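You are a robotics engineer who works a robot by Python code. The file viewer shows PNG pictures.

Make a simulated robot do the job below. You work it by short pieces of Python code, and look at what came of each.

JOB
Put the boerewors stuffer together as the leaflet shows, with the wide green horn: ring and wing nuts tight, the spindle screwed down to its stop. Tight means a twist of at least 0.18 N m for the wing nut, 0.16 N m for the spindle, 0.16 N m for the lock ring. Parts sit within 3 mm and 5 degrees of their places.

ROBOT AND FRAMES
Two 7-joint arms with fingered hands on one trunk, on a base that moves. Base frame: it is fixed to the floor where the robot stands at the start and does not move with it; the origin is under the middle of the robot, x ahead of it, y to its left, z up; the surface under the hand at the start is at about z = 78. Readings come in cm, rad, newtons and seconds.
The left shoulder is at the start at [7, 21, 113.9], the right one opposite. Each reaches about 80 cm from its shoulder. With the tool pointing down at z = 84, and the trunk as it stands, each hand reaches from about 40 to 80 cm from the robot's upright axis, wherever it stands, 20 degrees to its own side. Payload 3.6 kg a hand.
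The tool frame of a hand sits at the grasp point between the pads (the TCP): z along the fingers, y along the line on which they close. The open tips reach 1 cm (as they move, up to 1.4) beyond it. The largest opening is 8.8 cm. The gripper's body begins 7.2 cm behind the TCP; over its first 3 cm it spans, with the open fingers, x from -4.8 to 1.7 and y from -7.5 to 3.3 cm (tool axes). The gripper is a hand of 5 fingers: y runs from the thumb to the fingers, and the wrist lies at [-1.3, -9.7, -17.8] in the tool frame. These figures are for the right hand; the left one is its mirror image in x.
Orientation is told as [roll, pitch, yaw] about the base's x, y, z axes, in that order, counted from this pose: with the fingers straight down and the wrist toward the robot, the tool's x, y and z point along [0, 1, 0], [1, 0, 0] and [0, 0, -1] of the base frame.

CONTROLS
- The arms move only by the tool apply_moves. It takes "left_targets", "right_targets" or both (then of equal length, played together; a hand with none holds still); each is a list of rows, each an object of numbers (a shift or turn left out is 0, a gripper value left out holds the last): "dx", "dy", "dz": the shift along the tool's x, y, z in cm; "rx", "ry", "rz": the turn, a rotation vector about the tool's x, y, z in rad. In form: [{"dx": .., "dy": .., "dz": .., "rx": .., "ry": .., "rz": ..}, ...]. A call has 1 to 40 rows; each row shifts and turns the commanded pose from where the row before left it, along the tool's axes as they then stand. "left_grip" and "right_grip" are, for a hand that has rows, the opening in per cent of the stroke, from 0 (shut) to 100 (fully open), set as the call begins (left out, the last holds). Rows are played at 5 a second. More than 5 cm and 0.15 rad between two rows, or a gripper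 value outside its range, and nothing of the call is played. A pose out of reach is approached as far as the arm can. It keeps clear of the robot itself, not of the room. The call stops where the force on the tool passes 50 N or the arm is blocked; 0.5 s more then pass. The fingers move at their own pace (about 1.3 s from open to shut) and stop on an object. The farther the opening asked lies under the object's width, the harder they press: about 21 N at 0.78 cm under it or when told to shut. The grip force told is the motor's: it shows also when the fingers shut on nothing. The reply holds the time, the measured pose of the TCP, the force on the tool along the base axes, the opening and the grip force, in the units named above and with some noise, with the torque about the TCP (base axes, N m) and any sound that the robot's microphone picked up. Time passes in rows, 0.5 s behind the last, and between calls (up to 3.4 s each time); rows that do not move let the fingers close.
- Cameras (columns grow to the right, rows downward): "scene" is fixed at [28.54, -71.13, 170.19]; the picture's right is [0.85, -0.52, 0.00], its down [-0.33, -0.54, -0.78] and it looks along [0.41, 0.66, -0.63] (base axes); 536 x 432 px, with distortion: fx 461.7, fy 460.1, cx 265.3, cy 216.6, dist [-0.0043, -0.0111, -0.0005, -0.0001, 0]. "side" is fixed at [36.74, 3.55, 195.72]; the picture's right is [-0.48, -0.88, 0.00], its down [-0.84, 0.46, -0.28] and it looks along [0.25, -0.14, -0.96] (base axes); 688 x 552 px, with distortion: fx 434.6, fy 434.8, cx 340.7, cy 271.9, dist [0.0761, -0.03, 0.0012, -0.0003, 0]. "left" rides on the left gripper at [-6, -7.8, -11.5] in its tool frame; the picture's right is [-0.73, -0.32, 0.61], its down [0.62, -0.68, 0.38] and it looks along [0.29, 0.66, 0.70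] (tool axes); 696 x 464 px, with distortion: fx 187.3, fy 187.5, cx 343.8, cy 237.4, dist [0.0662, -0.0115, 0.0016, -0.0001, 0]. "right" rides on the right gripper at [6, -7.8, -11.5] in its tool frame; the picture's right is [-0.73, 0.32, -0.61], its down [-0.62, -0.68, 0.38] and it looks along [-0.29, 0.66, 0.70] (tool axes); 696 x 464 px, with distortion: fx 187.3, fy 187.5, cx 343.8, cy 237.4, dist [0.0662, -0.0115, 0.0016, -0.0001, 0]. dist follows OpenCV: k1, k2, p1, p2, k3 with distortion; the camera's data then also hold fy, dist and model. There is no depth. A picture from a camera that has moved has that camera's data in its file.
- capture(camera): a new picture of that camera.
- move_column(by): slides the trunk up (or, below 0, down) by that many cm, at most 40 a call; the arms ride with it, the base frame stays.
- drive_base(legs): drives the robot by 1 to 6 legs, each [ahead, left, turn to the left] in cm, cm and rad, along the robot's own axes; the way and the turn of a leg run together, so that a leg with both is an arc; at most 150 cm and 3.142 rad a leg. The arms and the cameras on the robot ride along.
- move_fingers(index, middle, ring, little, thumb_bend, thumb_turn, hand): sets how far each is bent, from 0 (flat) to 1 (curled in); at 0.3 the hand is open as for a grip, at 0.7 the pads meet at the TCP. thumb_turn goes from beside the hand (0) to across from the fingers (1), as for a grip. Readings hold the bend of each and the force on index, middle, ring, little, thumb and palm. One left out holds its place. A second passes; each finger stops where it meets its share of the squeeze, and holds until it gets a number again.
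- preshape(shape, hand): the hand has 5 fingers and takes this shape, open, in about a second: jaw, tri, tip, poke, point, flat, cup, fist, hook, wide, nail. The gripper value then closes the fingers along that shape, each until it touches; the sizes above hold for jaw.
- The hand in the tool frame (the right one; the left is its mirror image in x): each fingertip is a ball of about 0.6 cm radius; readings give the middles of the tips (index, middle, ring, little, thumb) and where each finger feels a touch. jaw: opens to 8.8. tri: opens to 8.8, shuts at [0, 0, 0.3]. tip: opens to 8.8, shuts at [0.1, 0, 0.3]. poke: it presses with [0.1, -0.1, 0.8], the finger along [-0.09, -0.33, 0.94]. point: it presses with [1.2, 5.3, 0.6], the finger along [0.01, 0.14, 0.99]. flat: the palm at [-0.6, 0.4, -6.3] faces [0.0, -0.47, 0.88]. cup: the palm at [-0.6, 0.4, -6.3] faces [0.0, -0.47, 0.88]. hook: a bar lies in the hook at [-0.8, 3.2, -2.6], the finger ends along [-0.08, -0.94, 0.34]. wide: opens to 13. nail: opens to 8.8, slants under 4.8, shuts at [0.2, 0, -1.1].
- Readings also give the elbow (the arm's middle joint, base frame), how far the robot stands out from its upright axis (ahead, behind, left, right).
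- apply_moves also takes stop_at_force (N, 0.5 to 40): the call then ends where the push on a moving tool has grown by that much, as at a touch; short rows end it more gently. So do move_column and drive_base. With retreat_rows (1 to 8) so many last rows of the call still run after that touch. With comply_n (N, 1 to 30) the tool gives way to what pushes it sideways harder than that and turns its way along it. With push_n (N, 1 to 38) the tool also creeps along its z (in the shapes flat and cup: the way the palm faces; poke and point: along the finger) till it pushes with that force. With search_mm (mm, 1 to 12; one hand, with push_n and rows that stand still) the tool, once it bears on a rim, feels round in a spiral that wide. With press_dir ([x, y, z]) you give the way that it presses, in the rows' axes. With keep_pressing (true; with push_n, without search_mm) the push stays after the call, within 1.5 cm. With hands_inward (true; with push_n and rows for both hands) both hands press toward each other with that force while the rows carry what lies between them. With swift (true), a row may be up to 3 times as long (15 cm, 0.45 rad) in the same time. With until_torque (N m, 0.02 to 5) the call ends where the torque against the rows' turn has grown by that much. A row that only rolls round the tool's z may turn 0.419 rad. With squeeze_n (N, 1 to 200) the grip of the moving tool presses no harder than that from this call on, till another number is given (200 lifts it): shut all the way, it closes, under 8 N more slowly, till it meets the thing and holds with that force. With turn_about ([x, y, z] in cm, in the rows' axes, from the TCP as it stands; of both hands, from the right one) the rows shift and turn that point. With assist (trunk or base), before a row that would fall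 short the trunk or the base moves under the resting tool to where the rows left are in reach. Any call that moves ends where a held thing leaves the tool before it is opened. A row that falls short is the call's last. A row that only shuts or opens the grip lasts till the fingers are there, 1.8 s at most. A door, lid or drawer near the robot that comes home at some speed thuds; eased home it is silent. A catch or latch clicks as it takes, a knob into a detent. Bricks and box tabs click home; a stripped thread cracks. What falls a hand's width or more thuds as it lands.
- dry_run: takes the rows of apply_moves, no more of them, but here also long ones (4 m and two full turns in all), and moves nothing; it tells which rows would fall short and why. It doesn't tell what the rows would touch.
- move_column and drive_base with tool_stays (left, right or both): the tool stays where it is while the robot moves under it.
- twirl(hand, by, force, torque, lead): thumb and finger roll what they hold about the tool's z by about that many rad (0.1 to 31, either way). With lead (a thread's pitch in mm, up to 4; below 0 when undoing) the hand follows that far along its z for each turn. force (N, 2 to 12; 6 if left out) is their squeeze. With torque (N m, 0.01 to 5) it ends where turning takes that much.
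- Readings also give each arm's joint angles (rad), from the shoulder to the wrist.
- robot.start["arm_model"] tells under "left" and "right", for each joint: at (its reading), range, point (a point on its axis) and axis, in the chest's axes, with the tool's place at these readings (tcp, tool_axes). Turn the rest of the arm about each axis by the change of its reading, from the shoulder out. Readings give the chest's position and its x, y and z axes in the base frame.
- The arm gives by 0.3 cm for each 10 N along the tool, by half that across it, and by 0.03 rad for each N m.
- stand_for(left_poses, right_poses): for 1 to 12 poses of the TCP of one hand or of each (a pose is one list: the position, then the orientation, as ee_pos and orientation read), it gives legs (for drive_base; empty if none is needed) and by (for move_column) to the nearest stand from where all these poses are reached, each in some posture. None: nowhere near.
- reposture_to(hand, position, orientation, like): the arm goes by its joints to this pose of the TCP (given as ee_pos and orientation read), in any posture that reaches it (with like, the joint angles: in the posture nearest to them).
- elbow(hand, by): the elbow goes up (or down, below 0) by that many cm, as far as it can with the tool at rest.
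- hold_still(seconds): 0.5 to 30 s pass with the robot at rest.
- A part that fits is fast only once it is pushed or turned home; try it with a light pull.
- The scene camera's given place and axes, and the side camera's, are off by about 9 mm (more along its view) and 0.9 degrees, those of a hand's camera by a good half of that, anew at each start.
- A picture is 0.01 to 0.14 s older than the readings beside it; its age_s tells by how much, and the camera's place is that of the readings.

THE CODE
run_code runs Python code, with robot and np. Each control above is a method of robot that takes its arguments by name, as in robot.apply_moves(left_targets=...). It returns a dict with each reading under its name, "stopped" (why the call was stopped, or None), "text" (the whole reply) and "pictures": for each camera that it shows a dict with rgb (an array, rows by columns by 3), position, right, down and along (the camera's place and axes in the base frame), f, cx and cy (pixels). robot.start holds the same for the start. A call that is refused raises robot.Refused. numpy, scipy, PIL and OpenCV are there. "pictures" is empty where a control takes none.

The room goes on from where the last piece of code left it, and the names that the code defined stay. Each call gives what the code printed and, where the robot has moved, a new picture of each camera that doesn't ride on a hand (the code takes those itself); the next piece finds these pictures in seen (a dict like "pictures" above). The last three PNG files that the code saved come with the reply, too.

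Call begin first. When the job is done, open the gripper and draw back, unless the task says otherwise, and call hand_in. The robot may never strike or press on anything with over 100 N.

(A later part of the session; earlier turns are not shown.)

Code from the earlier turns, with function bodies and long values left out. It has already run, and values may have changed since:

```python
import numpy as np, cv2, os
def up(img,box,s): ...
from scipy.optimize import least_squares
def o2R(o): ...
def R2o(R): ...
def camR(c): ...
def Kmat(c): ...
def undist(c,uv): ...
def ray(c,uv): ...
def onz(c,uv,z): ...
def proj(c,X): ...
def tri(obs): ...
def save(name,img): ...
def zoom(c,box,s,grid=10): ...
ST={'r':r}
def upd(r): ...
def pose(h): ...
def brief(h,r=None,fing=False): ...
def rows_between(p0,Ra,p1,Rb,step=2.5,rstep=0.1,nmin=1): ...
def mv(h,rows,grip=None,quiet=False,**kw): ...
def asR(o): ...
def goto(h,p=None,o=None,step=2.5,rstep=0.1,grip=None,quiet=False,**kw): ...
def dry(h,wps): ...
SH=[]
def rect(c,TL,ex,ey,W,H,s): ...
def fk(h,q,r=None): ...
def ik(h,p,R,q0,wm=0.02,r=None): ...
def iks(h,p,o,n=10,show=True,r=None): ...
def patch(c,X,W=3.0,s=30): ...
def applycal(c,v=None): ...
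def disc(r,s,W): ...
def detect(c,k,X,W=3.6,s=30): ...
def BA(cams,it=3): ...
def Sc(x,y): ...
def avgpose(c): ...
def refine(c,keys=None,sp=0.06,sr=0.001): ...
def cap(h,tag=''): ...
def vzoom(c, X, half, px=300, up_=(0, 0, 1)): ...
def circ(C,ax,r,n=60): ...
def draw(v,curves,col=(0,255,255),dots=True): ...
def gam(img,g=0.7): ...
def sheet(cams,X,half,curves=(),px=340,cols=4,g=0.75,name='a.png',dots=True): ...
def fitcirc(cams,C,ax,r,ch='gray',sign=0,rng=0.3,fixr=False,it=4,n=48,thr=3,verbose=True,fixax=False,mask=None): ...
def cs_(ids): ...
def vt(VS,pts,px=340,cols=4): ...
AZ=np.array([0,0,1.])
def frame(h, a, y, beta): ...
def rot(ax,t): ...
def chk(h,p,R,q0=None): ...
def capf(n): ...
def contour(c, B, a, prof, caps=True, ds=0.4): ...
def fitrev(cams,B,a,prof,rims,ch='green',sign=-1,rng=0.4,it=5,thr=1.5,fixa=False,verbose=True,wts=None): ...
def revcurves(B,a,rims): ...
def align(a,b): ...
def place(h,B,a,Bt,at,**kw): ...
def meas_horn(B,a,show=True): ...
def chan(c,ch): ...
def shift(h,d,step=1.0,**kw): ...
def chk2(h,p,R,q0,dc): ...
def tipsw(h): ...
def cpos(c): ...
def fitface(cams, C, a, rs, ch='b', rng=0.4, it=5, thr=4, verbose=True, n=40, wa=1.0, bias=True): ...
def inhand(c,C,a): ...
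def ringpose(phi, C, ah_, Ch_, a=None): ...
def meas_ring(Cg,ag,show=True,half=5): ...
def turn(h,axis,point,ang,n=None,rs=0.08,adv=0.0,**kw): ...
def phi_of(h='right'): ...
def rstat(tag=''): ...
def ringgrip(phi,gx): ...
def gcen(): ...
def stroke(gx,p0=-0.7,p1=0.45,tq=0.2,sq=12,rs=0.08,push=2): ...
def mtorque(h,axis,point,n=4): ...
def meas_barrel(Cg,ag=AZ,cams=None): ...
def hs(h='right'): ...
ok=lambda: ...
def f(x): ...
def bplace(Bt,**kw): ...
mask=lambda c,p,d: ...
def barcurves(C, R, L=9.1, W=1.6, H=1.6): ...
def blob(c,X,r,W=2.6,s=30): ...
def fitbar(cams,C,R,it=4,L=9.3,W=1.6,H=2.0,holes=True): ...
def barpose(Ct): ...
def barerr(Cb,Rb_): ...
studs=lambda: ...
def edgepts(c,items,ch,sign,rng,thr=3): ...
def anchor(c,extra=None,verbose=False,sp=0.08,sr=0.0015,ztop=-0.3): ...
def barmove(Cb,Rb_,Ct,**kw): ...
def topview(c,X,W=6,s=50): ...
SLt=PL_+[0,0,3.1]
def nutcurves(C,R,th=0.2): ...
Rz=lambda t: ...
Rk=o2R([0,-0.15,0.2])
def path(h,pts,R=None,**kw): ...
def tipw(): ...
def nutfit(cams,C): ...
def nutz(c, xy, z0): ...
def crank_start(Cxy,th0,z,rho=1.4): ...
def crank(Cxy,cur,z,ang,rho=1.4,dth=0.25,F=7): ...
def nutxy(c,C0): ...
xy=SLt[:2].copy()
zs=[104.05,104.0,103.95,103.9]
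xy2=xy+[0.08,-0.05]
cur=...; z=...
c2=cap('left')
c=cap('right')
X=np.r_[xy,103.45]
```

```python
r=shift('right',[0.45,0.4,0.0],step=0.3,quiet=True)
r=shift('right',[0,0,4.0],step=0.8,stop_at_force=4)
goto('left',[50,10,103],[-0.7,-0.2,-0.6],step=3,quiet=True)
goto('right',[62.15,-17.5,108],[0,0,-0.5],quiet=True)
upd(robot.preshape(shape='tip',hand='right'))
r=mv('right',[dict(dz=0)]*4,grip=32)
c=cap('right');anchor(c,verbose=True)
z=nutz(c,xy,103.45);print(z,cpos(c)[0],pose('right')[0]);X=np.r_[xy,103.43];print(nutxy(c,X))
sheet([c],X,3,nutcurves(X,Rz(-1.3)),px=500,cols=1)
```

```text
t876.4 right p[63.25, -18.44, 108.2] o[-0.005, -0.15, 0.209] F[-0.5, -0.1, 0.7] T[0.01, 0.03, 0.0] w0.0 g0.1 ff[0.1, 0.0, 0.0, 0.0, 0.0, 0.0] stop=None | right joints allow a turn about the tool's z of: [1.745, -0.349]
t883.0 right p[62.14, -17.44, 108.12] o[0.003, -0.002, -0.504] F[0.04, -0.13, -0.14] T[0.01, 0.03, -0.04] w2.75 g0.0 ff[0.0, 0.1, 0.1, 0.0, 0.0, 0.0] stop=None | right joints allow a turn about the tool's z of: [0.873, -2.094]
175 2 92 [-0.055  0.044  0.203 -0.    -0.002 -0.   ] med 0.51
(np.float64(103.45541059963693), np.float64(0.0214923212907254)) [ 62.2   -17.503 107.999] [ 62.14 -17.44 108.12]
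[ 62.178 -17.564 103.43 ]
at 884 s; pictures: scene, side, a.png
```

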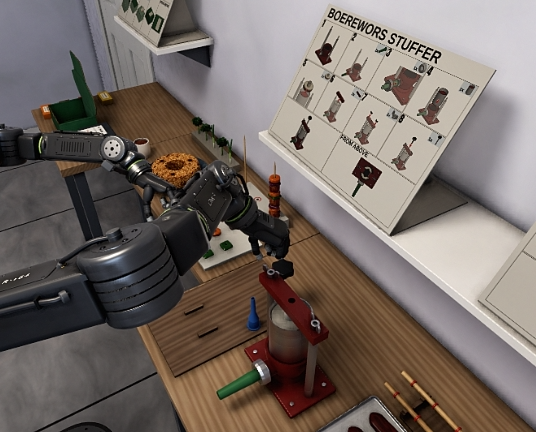

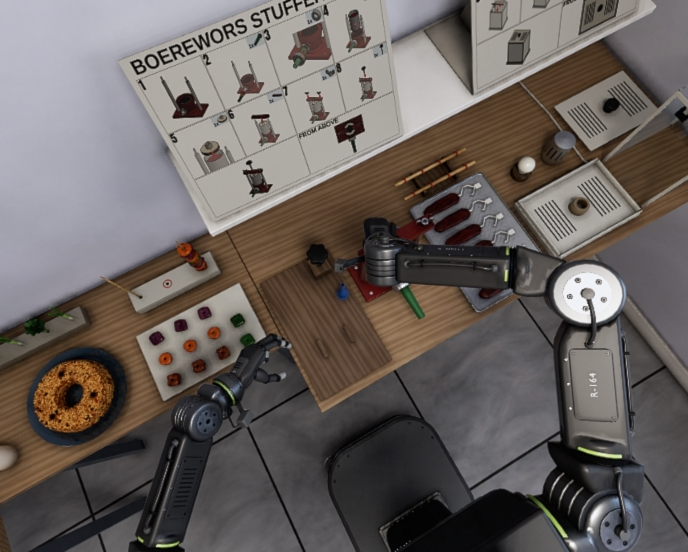

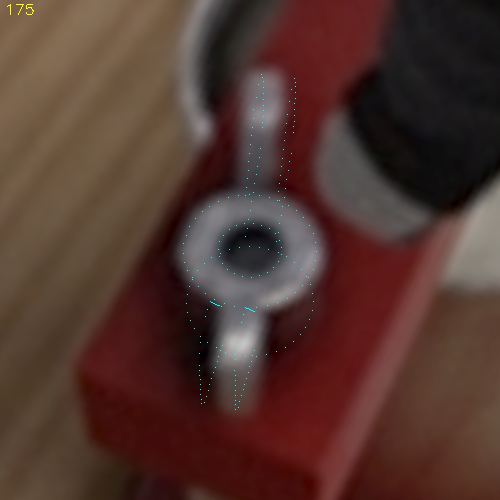

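```python
Rt=o2R([0,0,-0.42])
S=np.array([62.15,-17.5,103.25])
tgt=S-Rt@np.array([0.08,0,0.3])
goto('right',tgt+[0,0,2.0],Rt,step=1.0,quiet=True)
r=goto('right',tgt,Rt,step=0.4,stop_at_force=3);hs()
r=mv('right',[dict(dz=0)]*4,grip=0,squeeze_n=5);hs()
print(tipsw('right')[[0,4]])
r=mv('right',[dict(dz=0)]*3,grip=0,squeeze_n=15);hs()
p,R=pose('right');Sx=p+R@np.array([0.1,0,0.35]);print(Sx)
print(mtorque('right',-AZ,Sx,2))
for i in range(5):
    r=turn('right',-AZ,Sx,0.12,rs=0.03,until_torque=0.25);hs()
    t=mtorque('right',-AZ,Sx,2);print(t,ST['r']['right_fingertips'][0],ST['r']['right_fingertips'][4])
    if t[0]>0.24 or r['stopped']: break
c=cap('right');anchor(c,verbose=True)
sheet([c],X,3,nutcurves(X,Rz(-1.55)),px=500,cols=1)
```

```text
t886.0 right p[62.13, -17.73, 103.61] o[0.0, 0.003, -0.418] F[-1.0, -0.7, 0.3] T[0.02, -0.03, 0.01] w2.75 g0.1 ff[0.0, 0.0, 0.0, 0.0, 0.0, 0.0] stop=None | right joints allow a turn about the tool's z of: [1.047, -2.094]
   touch None
t888.0 right p[62.26, -17.77, 103.64] o[0.0, 0.003, -0.421] F[0.14, -0.59, 0.05] T[0.04, 0.0, -0.01] w1.19 g4.5 ff[3.7, 0.0, 0.0, 0.0, 3.0, 0.0] stop=None | right joints allow a turn about the tool's z of: [1.047, -2.094]
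   touch [[0.21, 0.72, 0.31], None, None, None, [0.23, -0.91, 0.34]]
[[ 63.215 -18.033 103.247]
 [ 60.951 -17.217 103.394]]
t889.0 right p[62.5, -17.58, 103.77] o[0.0, 0.001, -0.415] F[0.81, -0.59, -0.09] T[0.05, -0.03, 0.09] w0.89 g15.1 ff[17.6, 0.0, 0.1, 0.0, 14.3, 0.1] stop=None | right joints allow a turn about the tool's z of: [1.047, -2.094]
   touch [[-0.03, 0.62, 0.47], None, None, None, [-0.19, -0.9, 0.23]]
[ 62.54  -17.488 103.42 ]
(np.float64(0.046411273339879724), array([2.465, 2.55 , 0.215]), array([ 0.005, -0.02 ,  0.05 ]))
t891.1 right p[62.26, -17.65, 103.69] o[0.001, 0.002, -0.531] F[3.2, 0.6, 0.6] T[0.01, -0.03, 0.07] w0.91 g14.5 ff[17.4, 0.0, 0.0, 0.1, 14.7, 0.1] stop=None | right joints allow a turn about the tool's z of: [0.873, -2.269]
   touch [[0.22, 0.71, 0.41], None, None, None, [0.08, -0.93, 0.1]]
(np.float64(0.14142589711829048), array([ 3.745,  0.13 , -0.09 ]), array([-0.025, -0.03 ,  0.135])) [0.05, 0.86, 0.34] [0.22, -1.31, 0.21]
t893.4 right p[62.34, -17.64, 103.61] o[0.001, -0.001, -0.652] F[5.7, 1.6, 1.1] T[-0.01, -0.05, 0.11] w0.93 g14.8 ff[17.6, 0.0, 0.0, 0.0, 13.2, 0.0] stop=None | right joints allow a turn about the tool's z of: [0.698, -2.269]
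   touch [[0.14, 0.73, 0.42], None, None, None, [0.42, -0.87, 0.22]]
(np.float64(0.10785734384746012), array([6.13, 2.34, 1.11]), array([ 0.015, -0.03 ,  0.115])) [0.04, 0.88, 0.27] [0.24, -1.04, 0.17]
t895.7 right p[62.42, -17.52, 103.58] o[0.004, -0.004, -0.774] F[7.8, 3.5, 0.4] T[0.02, -0.05, 0.15] w0.89 g14.8 ff[18.9, 0.0, 0.1, 0.0, 13.5, 0.0] stop=None | right joints allow a turn about the tool's z of: [0.698, -2.443]
   touch [[-0.16, 0.67, 0.43], None, None, None, [0.08, -0.92, 0.16]]
(np.float64(0.13899549387025484), array([8.105, 2.975, 0.77 ]), array([ 0.02, -0.03,  0.14])) [0.04, 0.88, 0.27] [0.15, -1.18, 0.19]
t897.7 right p[62.47, -17.54, 103.59] o[0.006, -0.001, -0.889] F[7.4, 3.2, -1.0] T[0.03, -0.04, 0.16] w0.89 g14.8 ff[19.1, 0.0, 0.1, 0.0, 14.3, 0.0] stop=None | right joints allow a turn about the tool's z of: [0.524, -2.618]
   touch [[-0.08, 0.73, 0.31], None, None, None, [0.19, -0.92, 0.28]]
(np.float64(0.15181695053555047), array([8.435, 3.175, 0.045]), array([ 0.015, -0.025,  0.15 ])) [0.04, 0.88, 0.27] [0.06, -1.19, 0.11]
t899.9 right p[62.43, -17.38, 103.61] o[0.008, -0.005, -1.011] F[9.7, 2.2, 1.0] T[0.0, -0.04, 0.17] w0.9 g15.1 ff[20.5, 0.0, 0.1, 0.0, 14.8, 0.1] stop=None | right joints allow a turn about the tool's z of: [0.349, -2.793]
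   touch [[-0.11, 0.7, 0.34], None, None, None, [-0.08, -1.03, 0.2]]
(np.float64(0.15729446160567018), array([9.435, 1.91 , 1.01 ]), array([ 0.03 , -0.025,  0.17 ])) [0.04, 0.88, 0.27] [-0.03, -1.26, 0.22]
176 2 74 [-0.046 -0.067  0.153 -0.     0.001  0.001] med 0.55
at 901 s; pictures: scene, side, a.png
```

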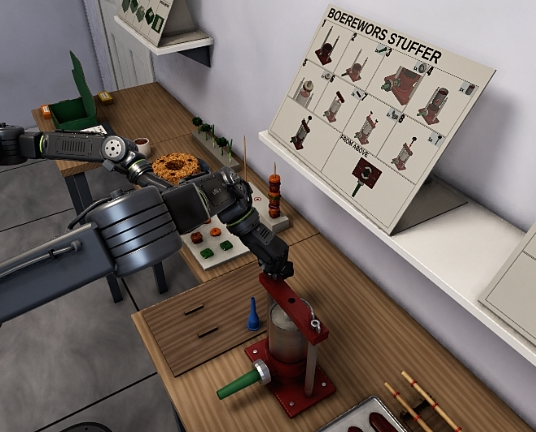

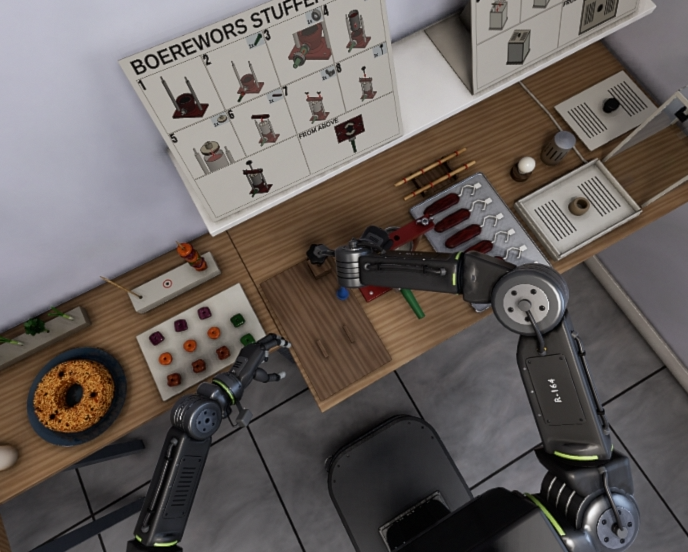

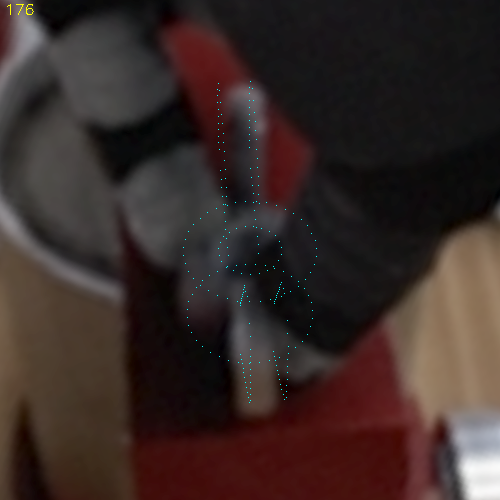

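```python
def relieve(h,k=0.015,tol=2.5):
    F=np.array(ST['r'].get(h+'_mean force',ST['r'][h+'_force']));F[2]=0
    if np.linalg.norm(F)<tol: return
    p,R=pose(h);d=R.T@(F*k)
    mv(h,[dict(dx=float(d[0]),dy=float(d[1]),dz=float(d[2])),dict(dz=0),dict(dz=0)],quiet=True)
relieve('right');print(mtorque('right',-AZ,Sx,1))
for i in range(6):
    relieve('right')
    p,R=pose('right');Sx=p+R@np.array([0.0,-0.15,0.3])
    r=turn('right',-AZ,Sx,0.09,rs=0.03,until_torque=0.2);hs()
    t=mtorque('right',-AZ,Sx,2);print(t,ST['r']['right_fingertips'][0],ST['r']['right_fingertips'][4])
    if t[0]>0.265 or r['stopped']: break
c=cap('right');anchor(c,verbose=True)
sheet([c],X,3,nutcurves(X,Rz(-2.0)),px=500,cols=1);brief('right',fing=True)
```

```text
(np.float64(0.15169746728418268), array([6.38, 1.69, 1.75]), array([ 0.  , -0.04,  0.16]))
t904.5 right p[62.46, -17.43, 103.59] o[-0.001, -0.004, -1.102] F[2.4, 0.8, 0.3] T[-0.02, -0.02, 0.21] w0.95 g15.2 ff[17.8, 0.0, 0.1, 0.0, 17.7, 0.1] stop=None | right joints allow a turn about the tool's z of: [0.349, -2.793]
   touch [[-0.14, 0.54, 0.37], None, None, None, [0.09, -1.02, 0.13]]
(np.float64(0.18055472172372222), array([ 2.14 ,  0.78 , -0.175]), array([ 0.   , -0.02 ,  0.175])) [0.18, 0.83, 0.31] [-0.03, -1.26, 0.22]
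t906.5 right p[62.48, -17.49, 103.67] o[-0.002, -0.004, -1.191] F[1.8, -1.3, -0.4] T[-0.01, -0.02, 0.22] w0.97 g15.5 ff[19.3, 0.0, 0.0, 0.1, 17.7, 0.0] stop=None | right joints allow a turn about the tool's z of: [0.175, -1.571]
   touch [[-0.09, 0.64, 0.28], None, None, None, [0.12, -0.97, 0.1]]
(np.float64(0.20201623519932324), array([ 2.43 , -2.085, -0.145]), array([-0.015, -0.06 ,  0.2  ])) [0.13, 0.88, 0.27] [-0.03, -1.26, 0.22]
t909.1 right p[62.58, -17.57, 103.7] o[-0.005, -0.007, -1.28] F[1.6, -2.3, 0.5] T[0.03, 0.02, 0.21] w0.94 g14.6 ff[18.5, 0.0, 0.0, 0.0, 17.6, 0.0] stop=None | right joints allow a turn about the tool's z of: [0.175, -1.571]
   touch [[0.1, 0.58, 0.3], None, None, None, [0.05, -1.08, 0.21]]
(np.float64(0.13176243893140988), array([-3.785, -2.885,  0.29 ]), array([-0.04, -0.01,  0.14])) [0.11, 0.87, 0.3] [0.2, -1.28, 0.23]
t911.6 right p[62.31, -17.67, 103.66] o[-0.008, -0.004, -1.371] F[-2.4, -2.6, 1.1] T[-0.02, 0.0, 0.15] w0.92 g15.0 ff[15.0, 0.0, 0.0, 0.0, 15.7, 0.0] stop=None | right joints allow a turn about the tool's z of: [0.0, -1.745]
   touch [[-0.06, 0.73, 0.38], None, None, None, [0.15, -0.93, 0.24]]
(np.float64(0.14919860417436664), array([-3.14 , -2.34 ,  1.645]), array([-0.01 , -0.03 ,  0.155])) [0.11, 0.87, 0.3] [0.02, -1.19, 0.22]
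t914.4 right p[62.36, -17.59, 103.67] o[0.002, -0.003, -1.462] F[-1.4, -1.7, 2.0] T[-0.09, -0.04, 0.21] w0.79 g15.2 ff[18.5, 0.0, 0.0, 0.0, 18.2, 0.0] stop=None | right joints allow a turn about the tool's z of: [0.0, -1.745]
   touch [[-0.17, 0.72, 0.45], None, None, None, [0.05, -1.1, 0.22]]
(np.float64(0.22838870779822942), array([-0.805, -1.545,  1.72 ]), array([-0.07 , -0.055,  0.23 ])) [0.11, 0.87, 0.3] [-0.21, -1.17, 0.22]
t916.3 right p[62.28, -17.77, 103.68] o[0.017, 0.004, -1.504] F[4.1, -0.2, 3.9] T[-0.05, -0.07, 0.25] w0.72 g15.0 ff[23.6, 0.0, 0.0, 0.0, 19.3, 0.0] stop=None | right joints allow a turn about the tool's z of: [0.0, -1.745]
   touch [[-0.09, 0.67, 0.56], None, None, None, [0.14, -1.14, 0.24]]
(np.float64(0.2755015411424417), array([4.485, 0.125, 3.95 ]), array([-0.045, -0.075,  0.26 ])) [0.09, 0.82, 0.27] [0.01, -1.21, 0.23]
177 2 82 [-0.054 -0.018  0.018 -0.001  0.001  0.   ] med 0.45
t917.8 right p[62.26, -17.78, 103.67] o[0.017, 0.004, -1.507] F[4.49, 0.25, 3.86] T[-0.01, -0.12, 0.27] w0.79 g14.8 ff[23.3, 0.1, 0.0, 0.0, 19.5, 0.1] stop=None
   tips[[0.09, 0.82, 0.27], [-0.71, -0.24, -4.86], [-2.13, -0.35, -5.42], [-3.17, -0.57, -5.91], [0.01, -1.21, 0.23]] bend[0.68, 1.0, 1.0, 1.0, 0.64, 1.0] q[1.96, 0.056, -2.545, 1.086, 1.909, -1.417, 2.278] elbow[36.25, -21.17, 134.04]
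at 918 s; pictures: scene, side, a.png
```

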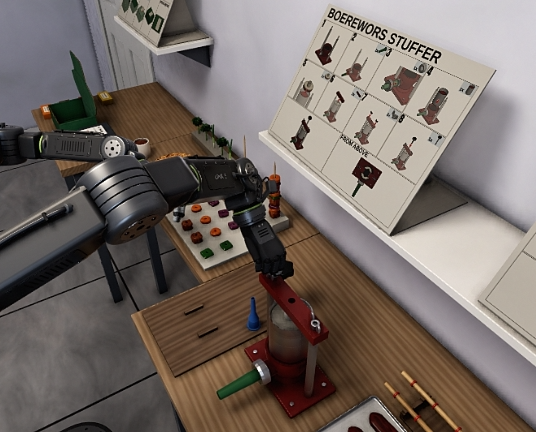

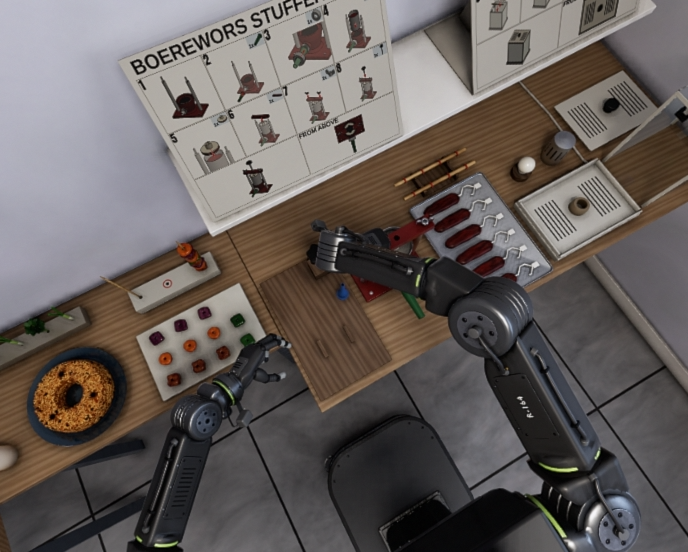

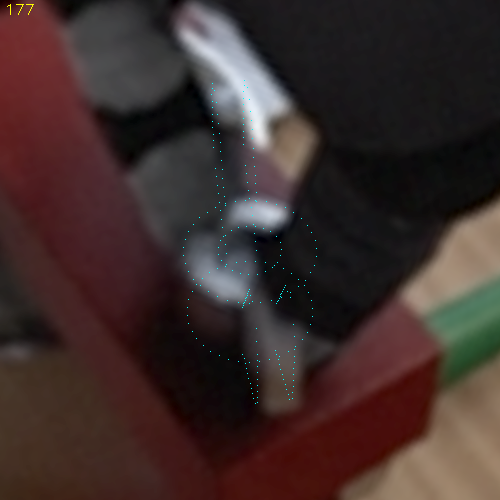

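```python
r=mv('right',[dict(dz=0)]*4,grip=32);hs()
r=turn('right',AZ,Sx,0.3,rs=0.08,until_torque=0.1);hs()
r=shift('right',[0,0,4.5],step=0.8,stop_at_force=5)
goto('right',[61.5,-17.6,108.5],[0,0,-0.2])
c=cap('right');anchor(c,verbose=True)
sheet([c],X,3.0,nutcurves(X,Rz(-1.95)),px=500,cols=1)
print(nutz(c,xy,103.4));brief('right',fing=True)
```

```text
t920.4 right p[62.12, -17.66, 103.72] o[0.015, 0.002, -1.507] F[0.19, 0.24, -0.18] T[0.01, 0.0, -0.01] w2.93 g0.1 ff[0.0, 0.1, 0.0, 0.0, 0.3, 0.0] stop=None | right joints allow a turn about the tool's z of: [0.0, -1.745]
   touch None
t922.4 right p[62.26, -17.79, 103.58] o[0.01, 0.008, -1.222] F[0.1, 0.1, 0.5] T[0.04, -0.02, 0.03] w2.92 g0.1 ff[0.0, 0.0, 0.1, 0.0, 0.0, 0.0] stop=None | right joints allow a turn about the tool's z of: [0.175, -1.571]
   touch None
t924.6 right p[62.23, -17.93, 107.95] o[0.012, 0.008, -1.222] F[-0.5, 0.1, 0.4] T[-0.01, 0.01, -0.01] w2.92 g0.1 ff[0.1, 0.0, 0.0, 0.1, 0.0, 0.0] stop=None | right joints allow a turn about the tool's z of: [0.175, -2.793]
t927.4 right p[61.44, -17.39, 108.52] o[-0.002, -0.001, -0.202] F[0.3, -0.3, 0.3] T[-0.02, -0.01, 0.02] w2.92 g0.1 ff[0.0, 0.0, 0.0, 0.1, 0.0, 0.1] stop=None | right joints allow a turn about the tool's z of: [1.047, -1.92]
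178 3 83 [-0.023 -0.06   0.064  0.001  0.    -0.004] med 0.40
(np.float64(103.37164005868104), np.float64(0.061288257233302584))
t927.9 right p[61.42, -17.4, 108.55] o[-0.004, 0.001, -0.201] F[0.1, -0.33, -0.15] T[0.0, 0.0, 0.0] w2.92 g0.0 ff[0.0, 0.2, 0.0, 0.0, 0.0, 0.0] stop=None
   tips[[0.02, 1.98, 0.36], [-0.66, -0.38, -3.96], [-2.05, -0.58, -4.68], [-3.13, -0.72, -5.19], [0.06, -2.09, 0.17]] bend[0.56, 0.93, 0.95, 0.96, 0.57, 1.0] q[2.033, 0.607, -2.162, 1.662, 1.26, -1.023, 1.377] elbow[31.62, -36.71, 134.74]
at 928 s; pictures: scene, side, a.png
```

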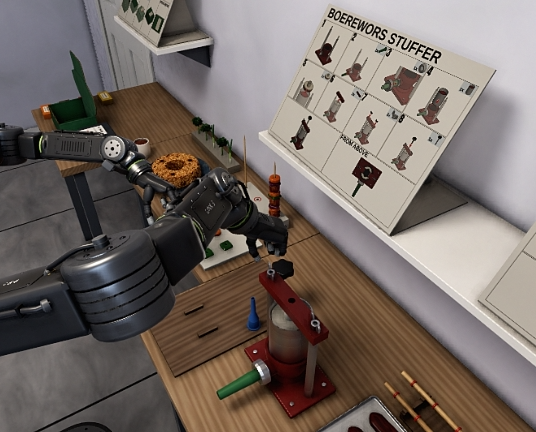

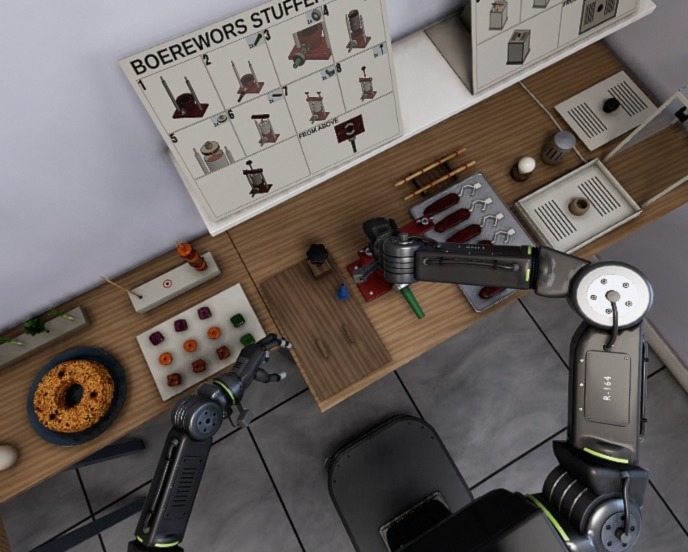

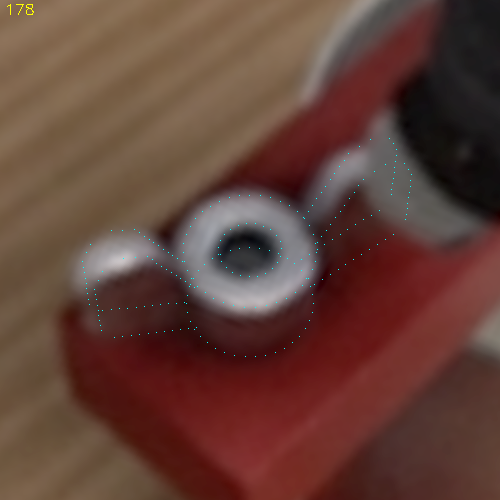

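```python
goto('right',[56,-24,112],[0,0,0.2],quiet=True)
cs=cs_([4,5,7,11,12,13,14,15,18,19,23])+[SH[160]]
K0=np.array([70.8,-8.4,92.3])
sheet(cs,K0-[0,0,6],9,[circ(K0,AZ,2.7,40),np.linspace(K0,K0-[0,0,13.5],28)],px=340,cols=4)
```

```text
at 930 s; pictures: scene, side, a.png
```

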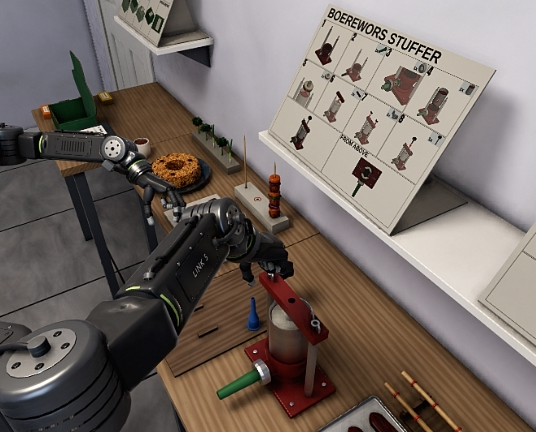

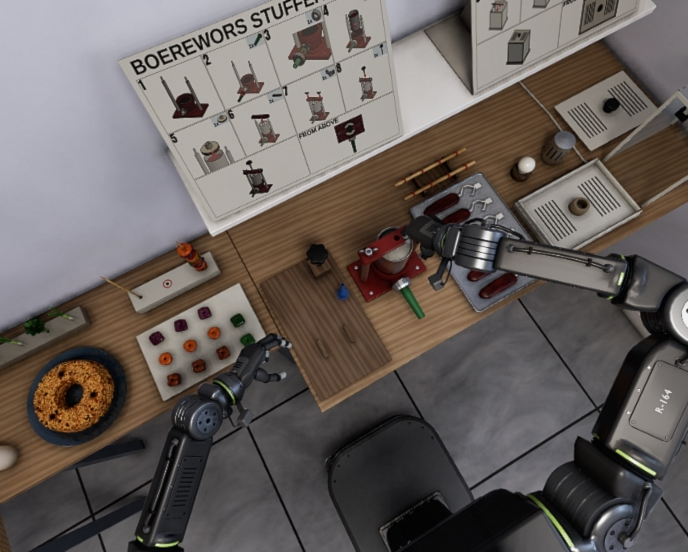

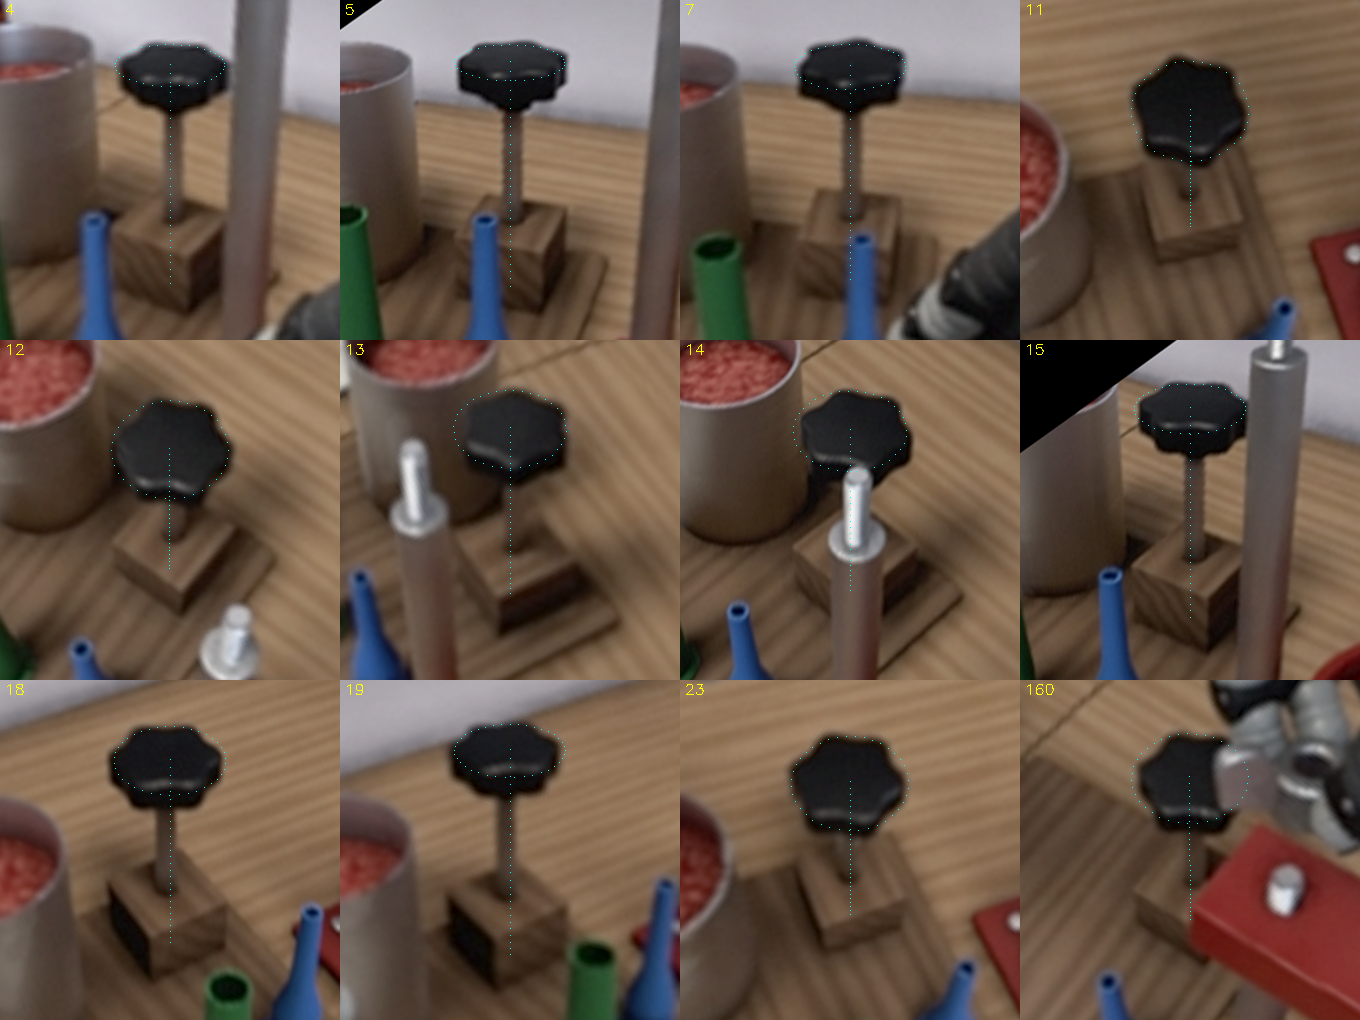

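```python
goto('right',[50,-34,112],[0,0,0.0],quiet=True)
upd(robot.preshape(shape='tri',hand='left'))
KS=[]
for p,o in [((60,4,100),(-0.4,-0.3,-0.6)),((66,-2,99),(0,0,-0.6)),((72,-4,99),(0,0,-0.5)),((73,-7,100),(0,0.15,-0.3))]:
    r=goto('left',p,o,step=2.5,stop_at_force=None) if False else goto('left',p,o,step=2.5)
    c=cap('left');anchor(c,verbose=True);KS.append(c)
sheet(KS,K0-[0,0,2],6,[circ(K0,AZ,2.7,40),np.linspace(K0,K0-[0,0,13.5],28)],px=450,cols=2)
```

```text
t935.5 left p[59.98, 4.19, 99.99] o[-0.405, -0.302, -0.595] F[0.6, -0.9, -0.5] T[-0.01, 0.04, 0.02] w8.72 g0.1 ff[0.0, 0.0, 0.1, 0.0, 0.0, 0.0] stop=None | left joints allow a turn about the tool's z of: [1.222, -2.443]
179 1 66 [ 0.104 -0.03   0.182  0.001  0.     0.003] med 0.73
t938.4 left p[65.95, -2.0, 99.09] o[0.002, 0.003, -0.6] F[-1.3, -0.1, -0.1] T[0.02, -0.02, -0.03] w8.72 g0.1 ff[0.1, 0.0, 0.1, 0.0, 0.0, 0.0] stop=None | left joints allow a turn about the tool's z of: [0.698, -1.396]
180 2 55 [ 0.238 -0.037  0.044 -0.004 -0.004 -0.001] med 0.66
t940.2 left p[71.83, -3.79, 98.83] o[0.002, 0.001, -0.514] F[0.1, -0.1, 0.6] T[-0.02, 0.0, 0.03] w8.72 g0.0 ff[0.0, 0.1, 0.0, 0.0, 0.1, 0.0] stop=None | left hand out of reach, approached as far as the arm can: row 3 (row 3: the arm is stretched; short by 0.6 cm and 0.0 rad) / left joints allow a turn about the tool's z of: [0.0, -0.524]
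181 2 44 [ 0.538 -0.395 -0.036 -0.019 -0.013 -0.   ] med 0.47
t941.4 left p[71.67, -3.92, 98.95] o[0.004, 0.002, -0.505] F[0.2, -0.1, -0.8] T[-0.01, 0.01, 0.02] w8.72 g0.1 ff[0.0, 0.0, 0.0, 0.1, 0.1, 0.0] stop=None | left hand out of reach, approached as far as the arm can: row 1 (row 1: the arm is stretched; short by 1.1 cm and 0.087 rad) / left joints allow a turn about the tool's z of: [0.0, -0.175]
182 2 46 [ 0.643 -0.479 -0.166 -0.024 -0.019 -0.004] med 0.54
at 942 s; pictures: scene, side, a.png
```

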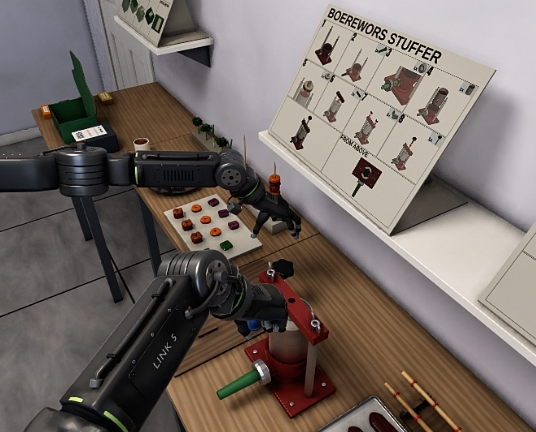

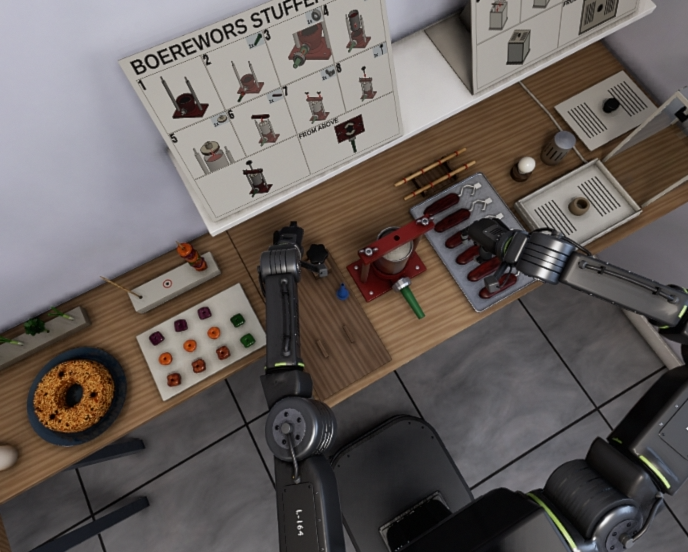

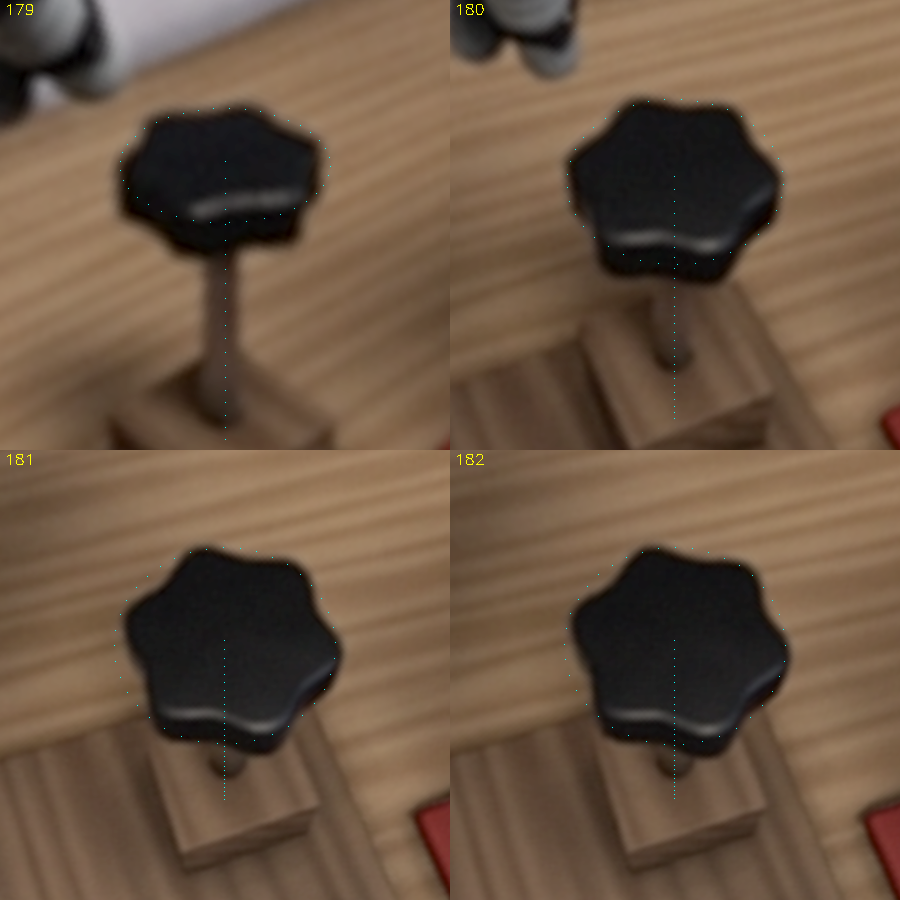

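```python
goto('left',(64,0,101),(0,0,-0.6),step=2.5)
def knobpts(C,R,ph,r0,a,h,n=72):
    th=np.arange(n)*2*np.pi/n
    r=r0+a*np.cos(6*(th-ph));dr=-6*a*np.sin(6*(th-ph))
    P=np.c_[r*np.cos(th),r*np.sin(th),np.zeros(n)];T=np.c_[dr*np.cos(th)-r*np.sin(th),dr*np.sin(th)+r*np.cos(th),np.zeros(n)];T/=np.linalg.norm(T,axis=1)[:,None]
    N=np.c_[T[:,1],-T[:,0],np.zeros(n)]
    return C+P@R.T,C+(P-[0,0,h])@R.T,T@R.T,N@R.T
def knobcurves(C,R,ph,r0=2.5,a=0.2,h=1.4,L=13.0):
    A,B,_,_=knobpts(C,R,ph,r0,a,h)
    return [A,B,np.linspace(C-3*R[:,2],C-L*R[:,2],24)]
def fitknob(cams,x,R=np.eye(3),free=(0,1,2,3,4,5,6),it=5,rng=0.35,thr=3):
    x=np.array(x,float)
    for k in range(it):
        G=[]
        for c in cams:
            A,B,T,N=knobpts(x[:3],R,*x[3:7]);rows=[]
            for i in range(len(A)):
                v=c['position']-A[i];v/=np.linalg.norm(v);f_=N[i]@v
                if abs(f_)<0.12: continue
                top=(f_<0)==(v@R[:,2]>0)
                P=A[i] if top else B[i]
                e=edgepts(c,[(P,T[i],N[i])],'gray',1,rng if k<2 else rng/2,thr)
                if e: rows.append(np.r_[i,top,e[0][3:]])
            if rows: G.append((c,np.array(rows)))
        fr=list(free)
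        def f(y):
            z=x.copy();z[fr]=y;A,B,T,N=knobpts(z[:3],R,*z[3:7]);o=[]
            for c,M in G:
                i=M[:,0].astype(int);P=np.where(M[:,1:2]>0,A[i],B[i]);o.append(((proj(c,P)-M[:,2:4])*M[:,4:6]).sum(1))
            return np.r_[np.concatenate(o),(y-x[fr])*0.3]
        s=least_squares(f,x[fr],loss='cauchy',f_scale=0.4);x[fr]=s.x
    print('knob',x,'n',[len(M) for c,M in G],'med %.2f'%np.median(np.abs(s.fun)))
    return x
for c in KS[2:]: applycal(c)
cams=cs_([4,5,7,11,12,18,19,23])+KS[:2]
best=[]
for ph in (0,0.35,0.7): best.append(fitknob(cams,[70.8,-8.4,92.3,ph,2.5,0.18,1.4]))
KX=best[0]
fitknob(KS[2:3],KX,free=(0,1,3))
sheet(cams+KS[2:],K0-[0,0,2],5,knobcurves(KX[:3],np.eye(3),*KX[3:]),px=340,cols=4)
```

```text
t943.4 left p[63.8, 0.06, 100.98] o[0.006, 0.002, -0.6] F[-0.1, -0.1, 0.5] T[0.0, -0.01, 0.0] w8.72 g0.2 ff[0.1, 0.0, 0.0, 0.1, 0.0, 0.0] stop=None | left joints allow a turn about the tool's z of: [1.047, -1.571]
knob [71.117 -8.406 92.383  0.011  2.479  0.191  1.495] n [71, 61, 62, 61, 63, 70, 71, 67, 67, 67] med 0.24
knob [71.117 -8.406 92.383  0.011  2.48   0.191  1.494] n [70, 61, 62, 61, 63, 70, 71, 67, 67, 67] med 0.24
knob [71.117 -8.406 92.383  1.058  2.48   0.191  1.494] n [70, 61, 62, 61, 63, 70, 71, 67, 67, 67] med 0.24
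knob [71.071 -8.482 92.383  0.005  2.479  0.191  1.495] n [60] med 0.27
at 943 s; pictures: scene, side, a.png
```

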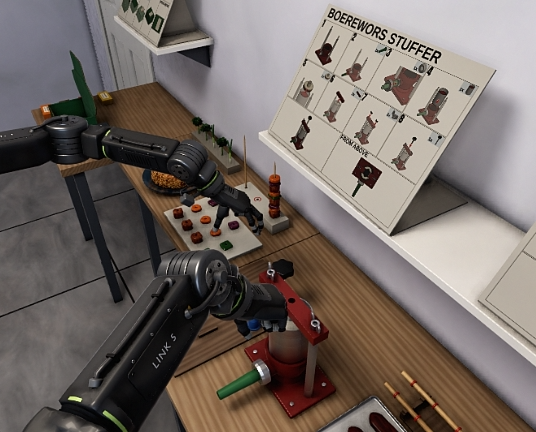

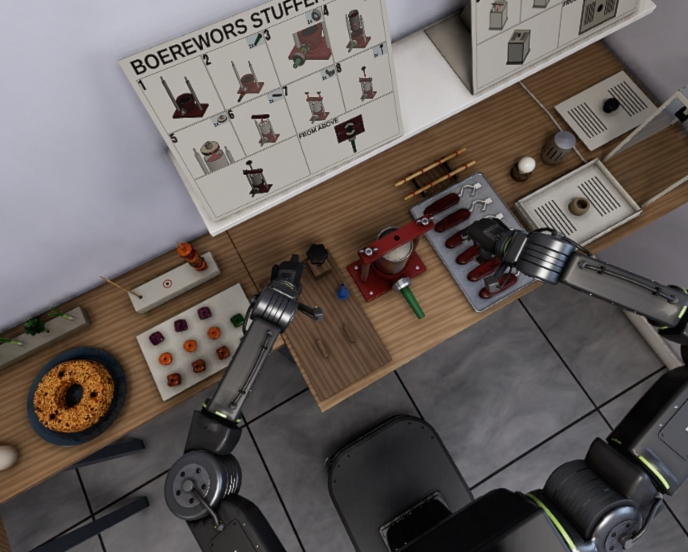

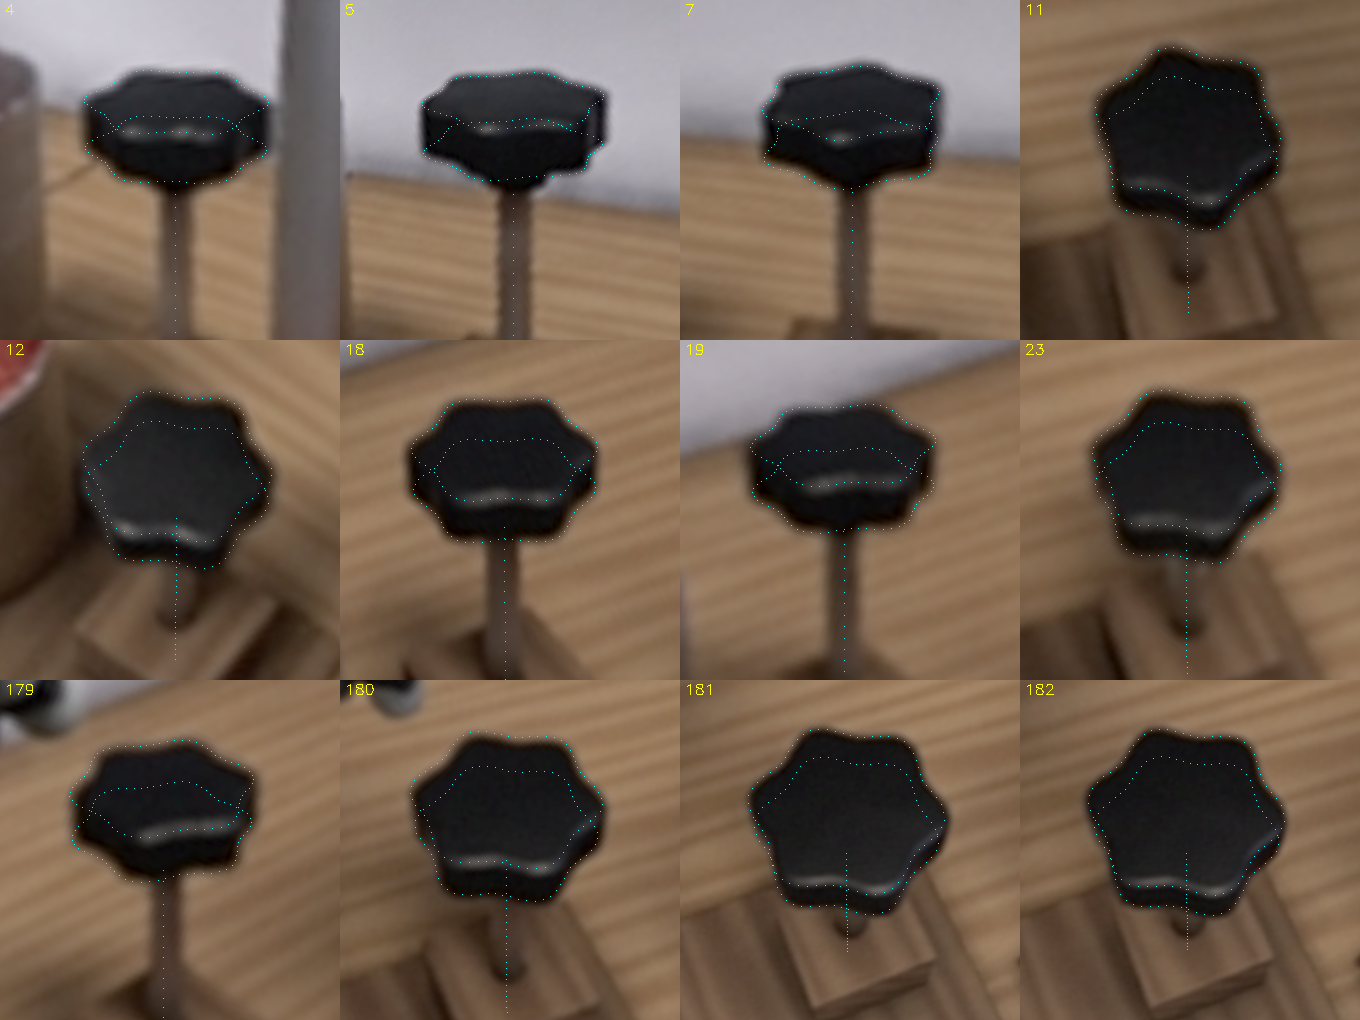

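```python
KT=KX[:3].copy()
dry('left',[((71.1,-8.4,100),(0,0,-0.513)),((71.1,-8.4,91.9),(0,0,-0.513))])
dry('left',[((62.2,-25.1,116),(0,0,-0.513))])
dry('left',[((62.2,-25.1,116),(0,0,-1.0))])
dry('right',[((62.2,-25.1,116),(0,0,0))])
dry('right',[((62.2,-25.1,116),(0,0,0)),((71.1,-8.4,110),(0,0,0.535)),((71.1,-8.4,91.9),(0,0,0.535))])
print(robot.stand_for(left_poses=[[71.1,-8.4,91.9,0,0,-0.513],[71.1,-8.4,100,0,0,-0.513],[62.2,-25.1,117,0,0,-0.513]]))
print(ST['r']['stands out'])
```

```text
2 rows: left hand would fall short: row 1, 2 (row 1: the arm is stretched; short by 1.3 cm and 0.017 rad; no clear posture reaches the last pose from here; it does with the base 10.0 cm ahead and 0.0 to the left; with assist the robot looks for a place from which the rows are in reach)
left fingertips at the last pose, as now bent (base frame): [[75.0, -11.4, 91.7], [75.9, -10.2, 91.6], [71.7, -6.2, 96.6], [72.0, -5.4, 97.2], [66.8, -6.0, 91.9]]
3 rows: left hand would fall short: row 3 (row 3: joint 2 at its end (1 is at the shoulder); short by 5.6 cm and 0.017 rad; no clear posture reaches the last pose from here; it does with the base 10.0 cm ahead and 0.0 to the left; it does with the tool turned by [-0.262, -0.454, 0.0] rad about the base axes; with assist the robot looks for a place from which the rows are in reach)
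left fingertips at the last pose, as now bent (base frame): [[66.1, -27.9, 115.9], [67.0, -26.8, 115.8], [62.8, -22.8, 120.8], [63.2, -21.9, 121.4], [57.9, -22.5, 116.1]]
3 rows: left hand would fall short: row 3 (row 3: joint 2 at its end (1 is at the shoulder); short by 6.5 cm and 0.087 rad; no clear posture reaches the last pose from here; it does with the base 7.1 cm ahead and -7.1 to the left; it does with the tool turned by [-0.105, -0.506, 0.0] rad about the base axes; with assist the robot looks for a place from which the rows are in reach)
left fingertips at the last pose, as now bent (base frame): [[64.3, -29.4, 115.9], [65.6, -28.8, 115.8], [63.7, -23.3, 120.8], [64.4, -22.7, 121.4], [59.6, -20.7, 116.1]]
2 rows: every row is in reach
right fingertips at the last pose, as now bent (base frame): [[64.3, -25.1, 115.6], [61.9, -25.8, 119.9], [61.7, -27.2, 120.6], [61.6, -28.2, 121.1], [60.2, -25.1, 115.7]]
6 rows: every row is in reach
right fingertips at the last pose, as now bent (base frame): [[72.9, -7.4, 91.4], [71.2, -9.3, 95.7], [71.7, -10.6, 96.5], [72.1, -11.5, 97.0], [69.4, -9.5, 91.5]]
{'stopped': None, 'text': 'legs: [[15.0, -7.5, 0.0]]\nby: 0.0', 'legs': [[15.0, -7.5, 0.0]], 'by': 0.0, 'pictures': {}}
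[69.9, 26.7, 35.1, 57.6]
at 943 s; pictures: scene, side
```

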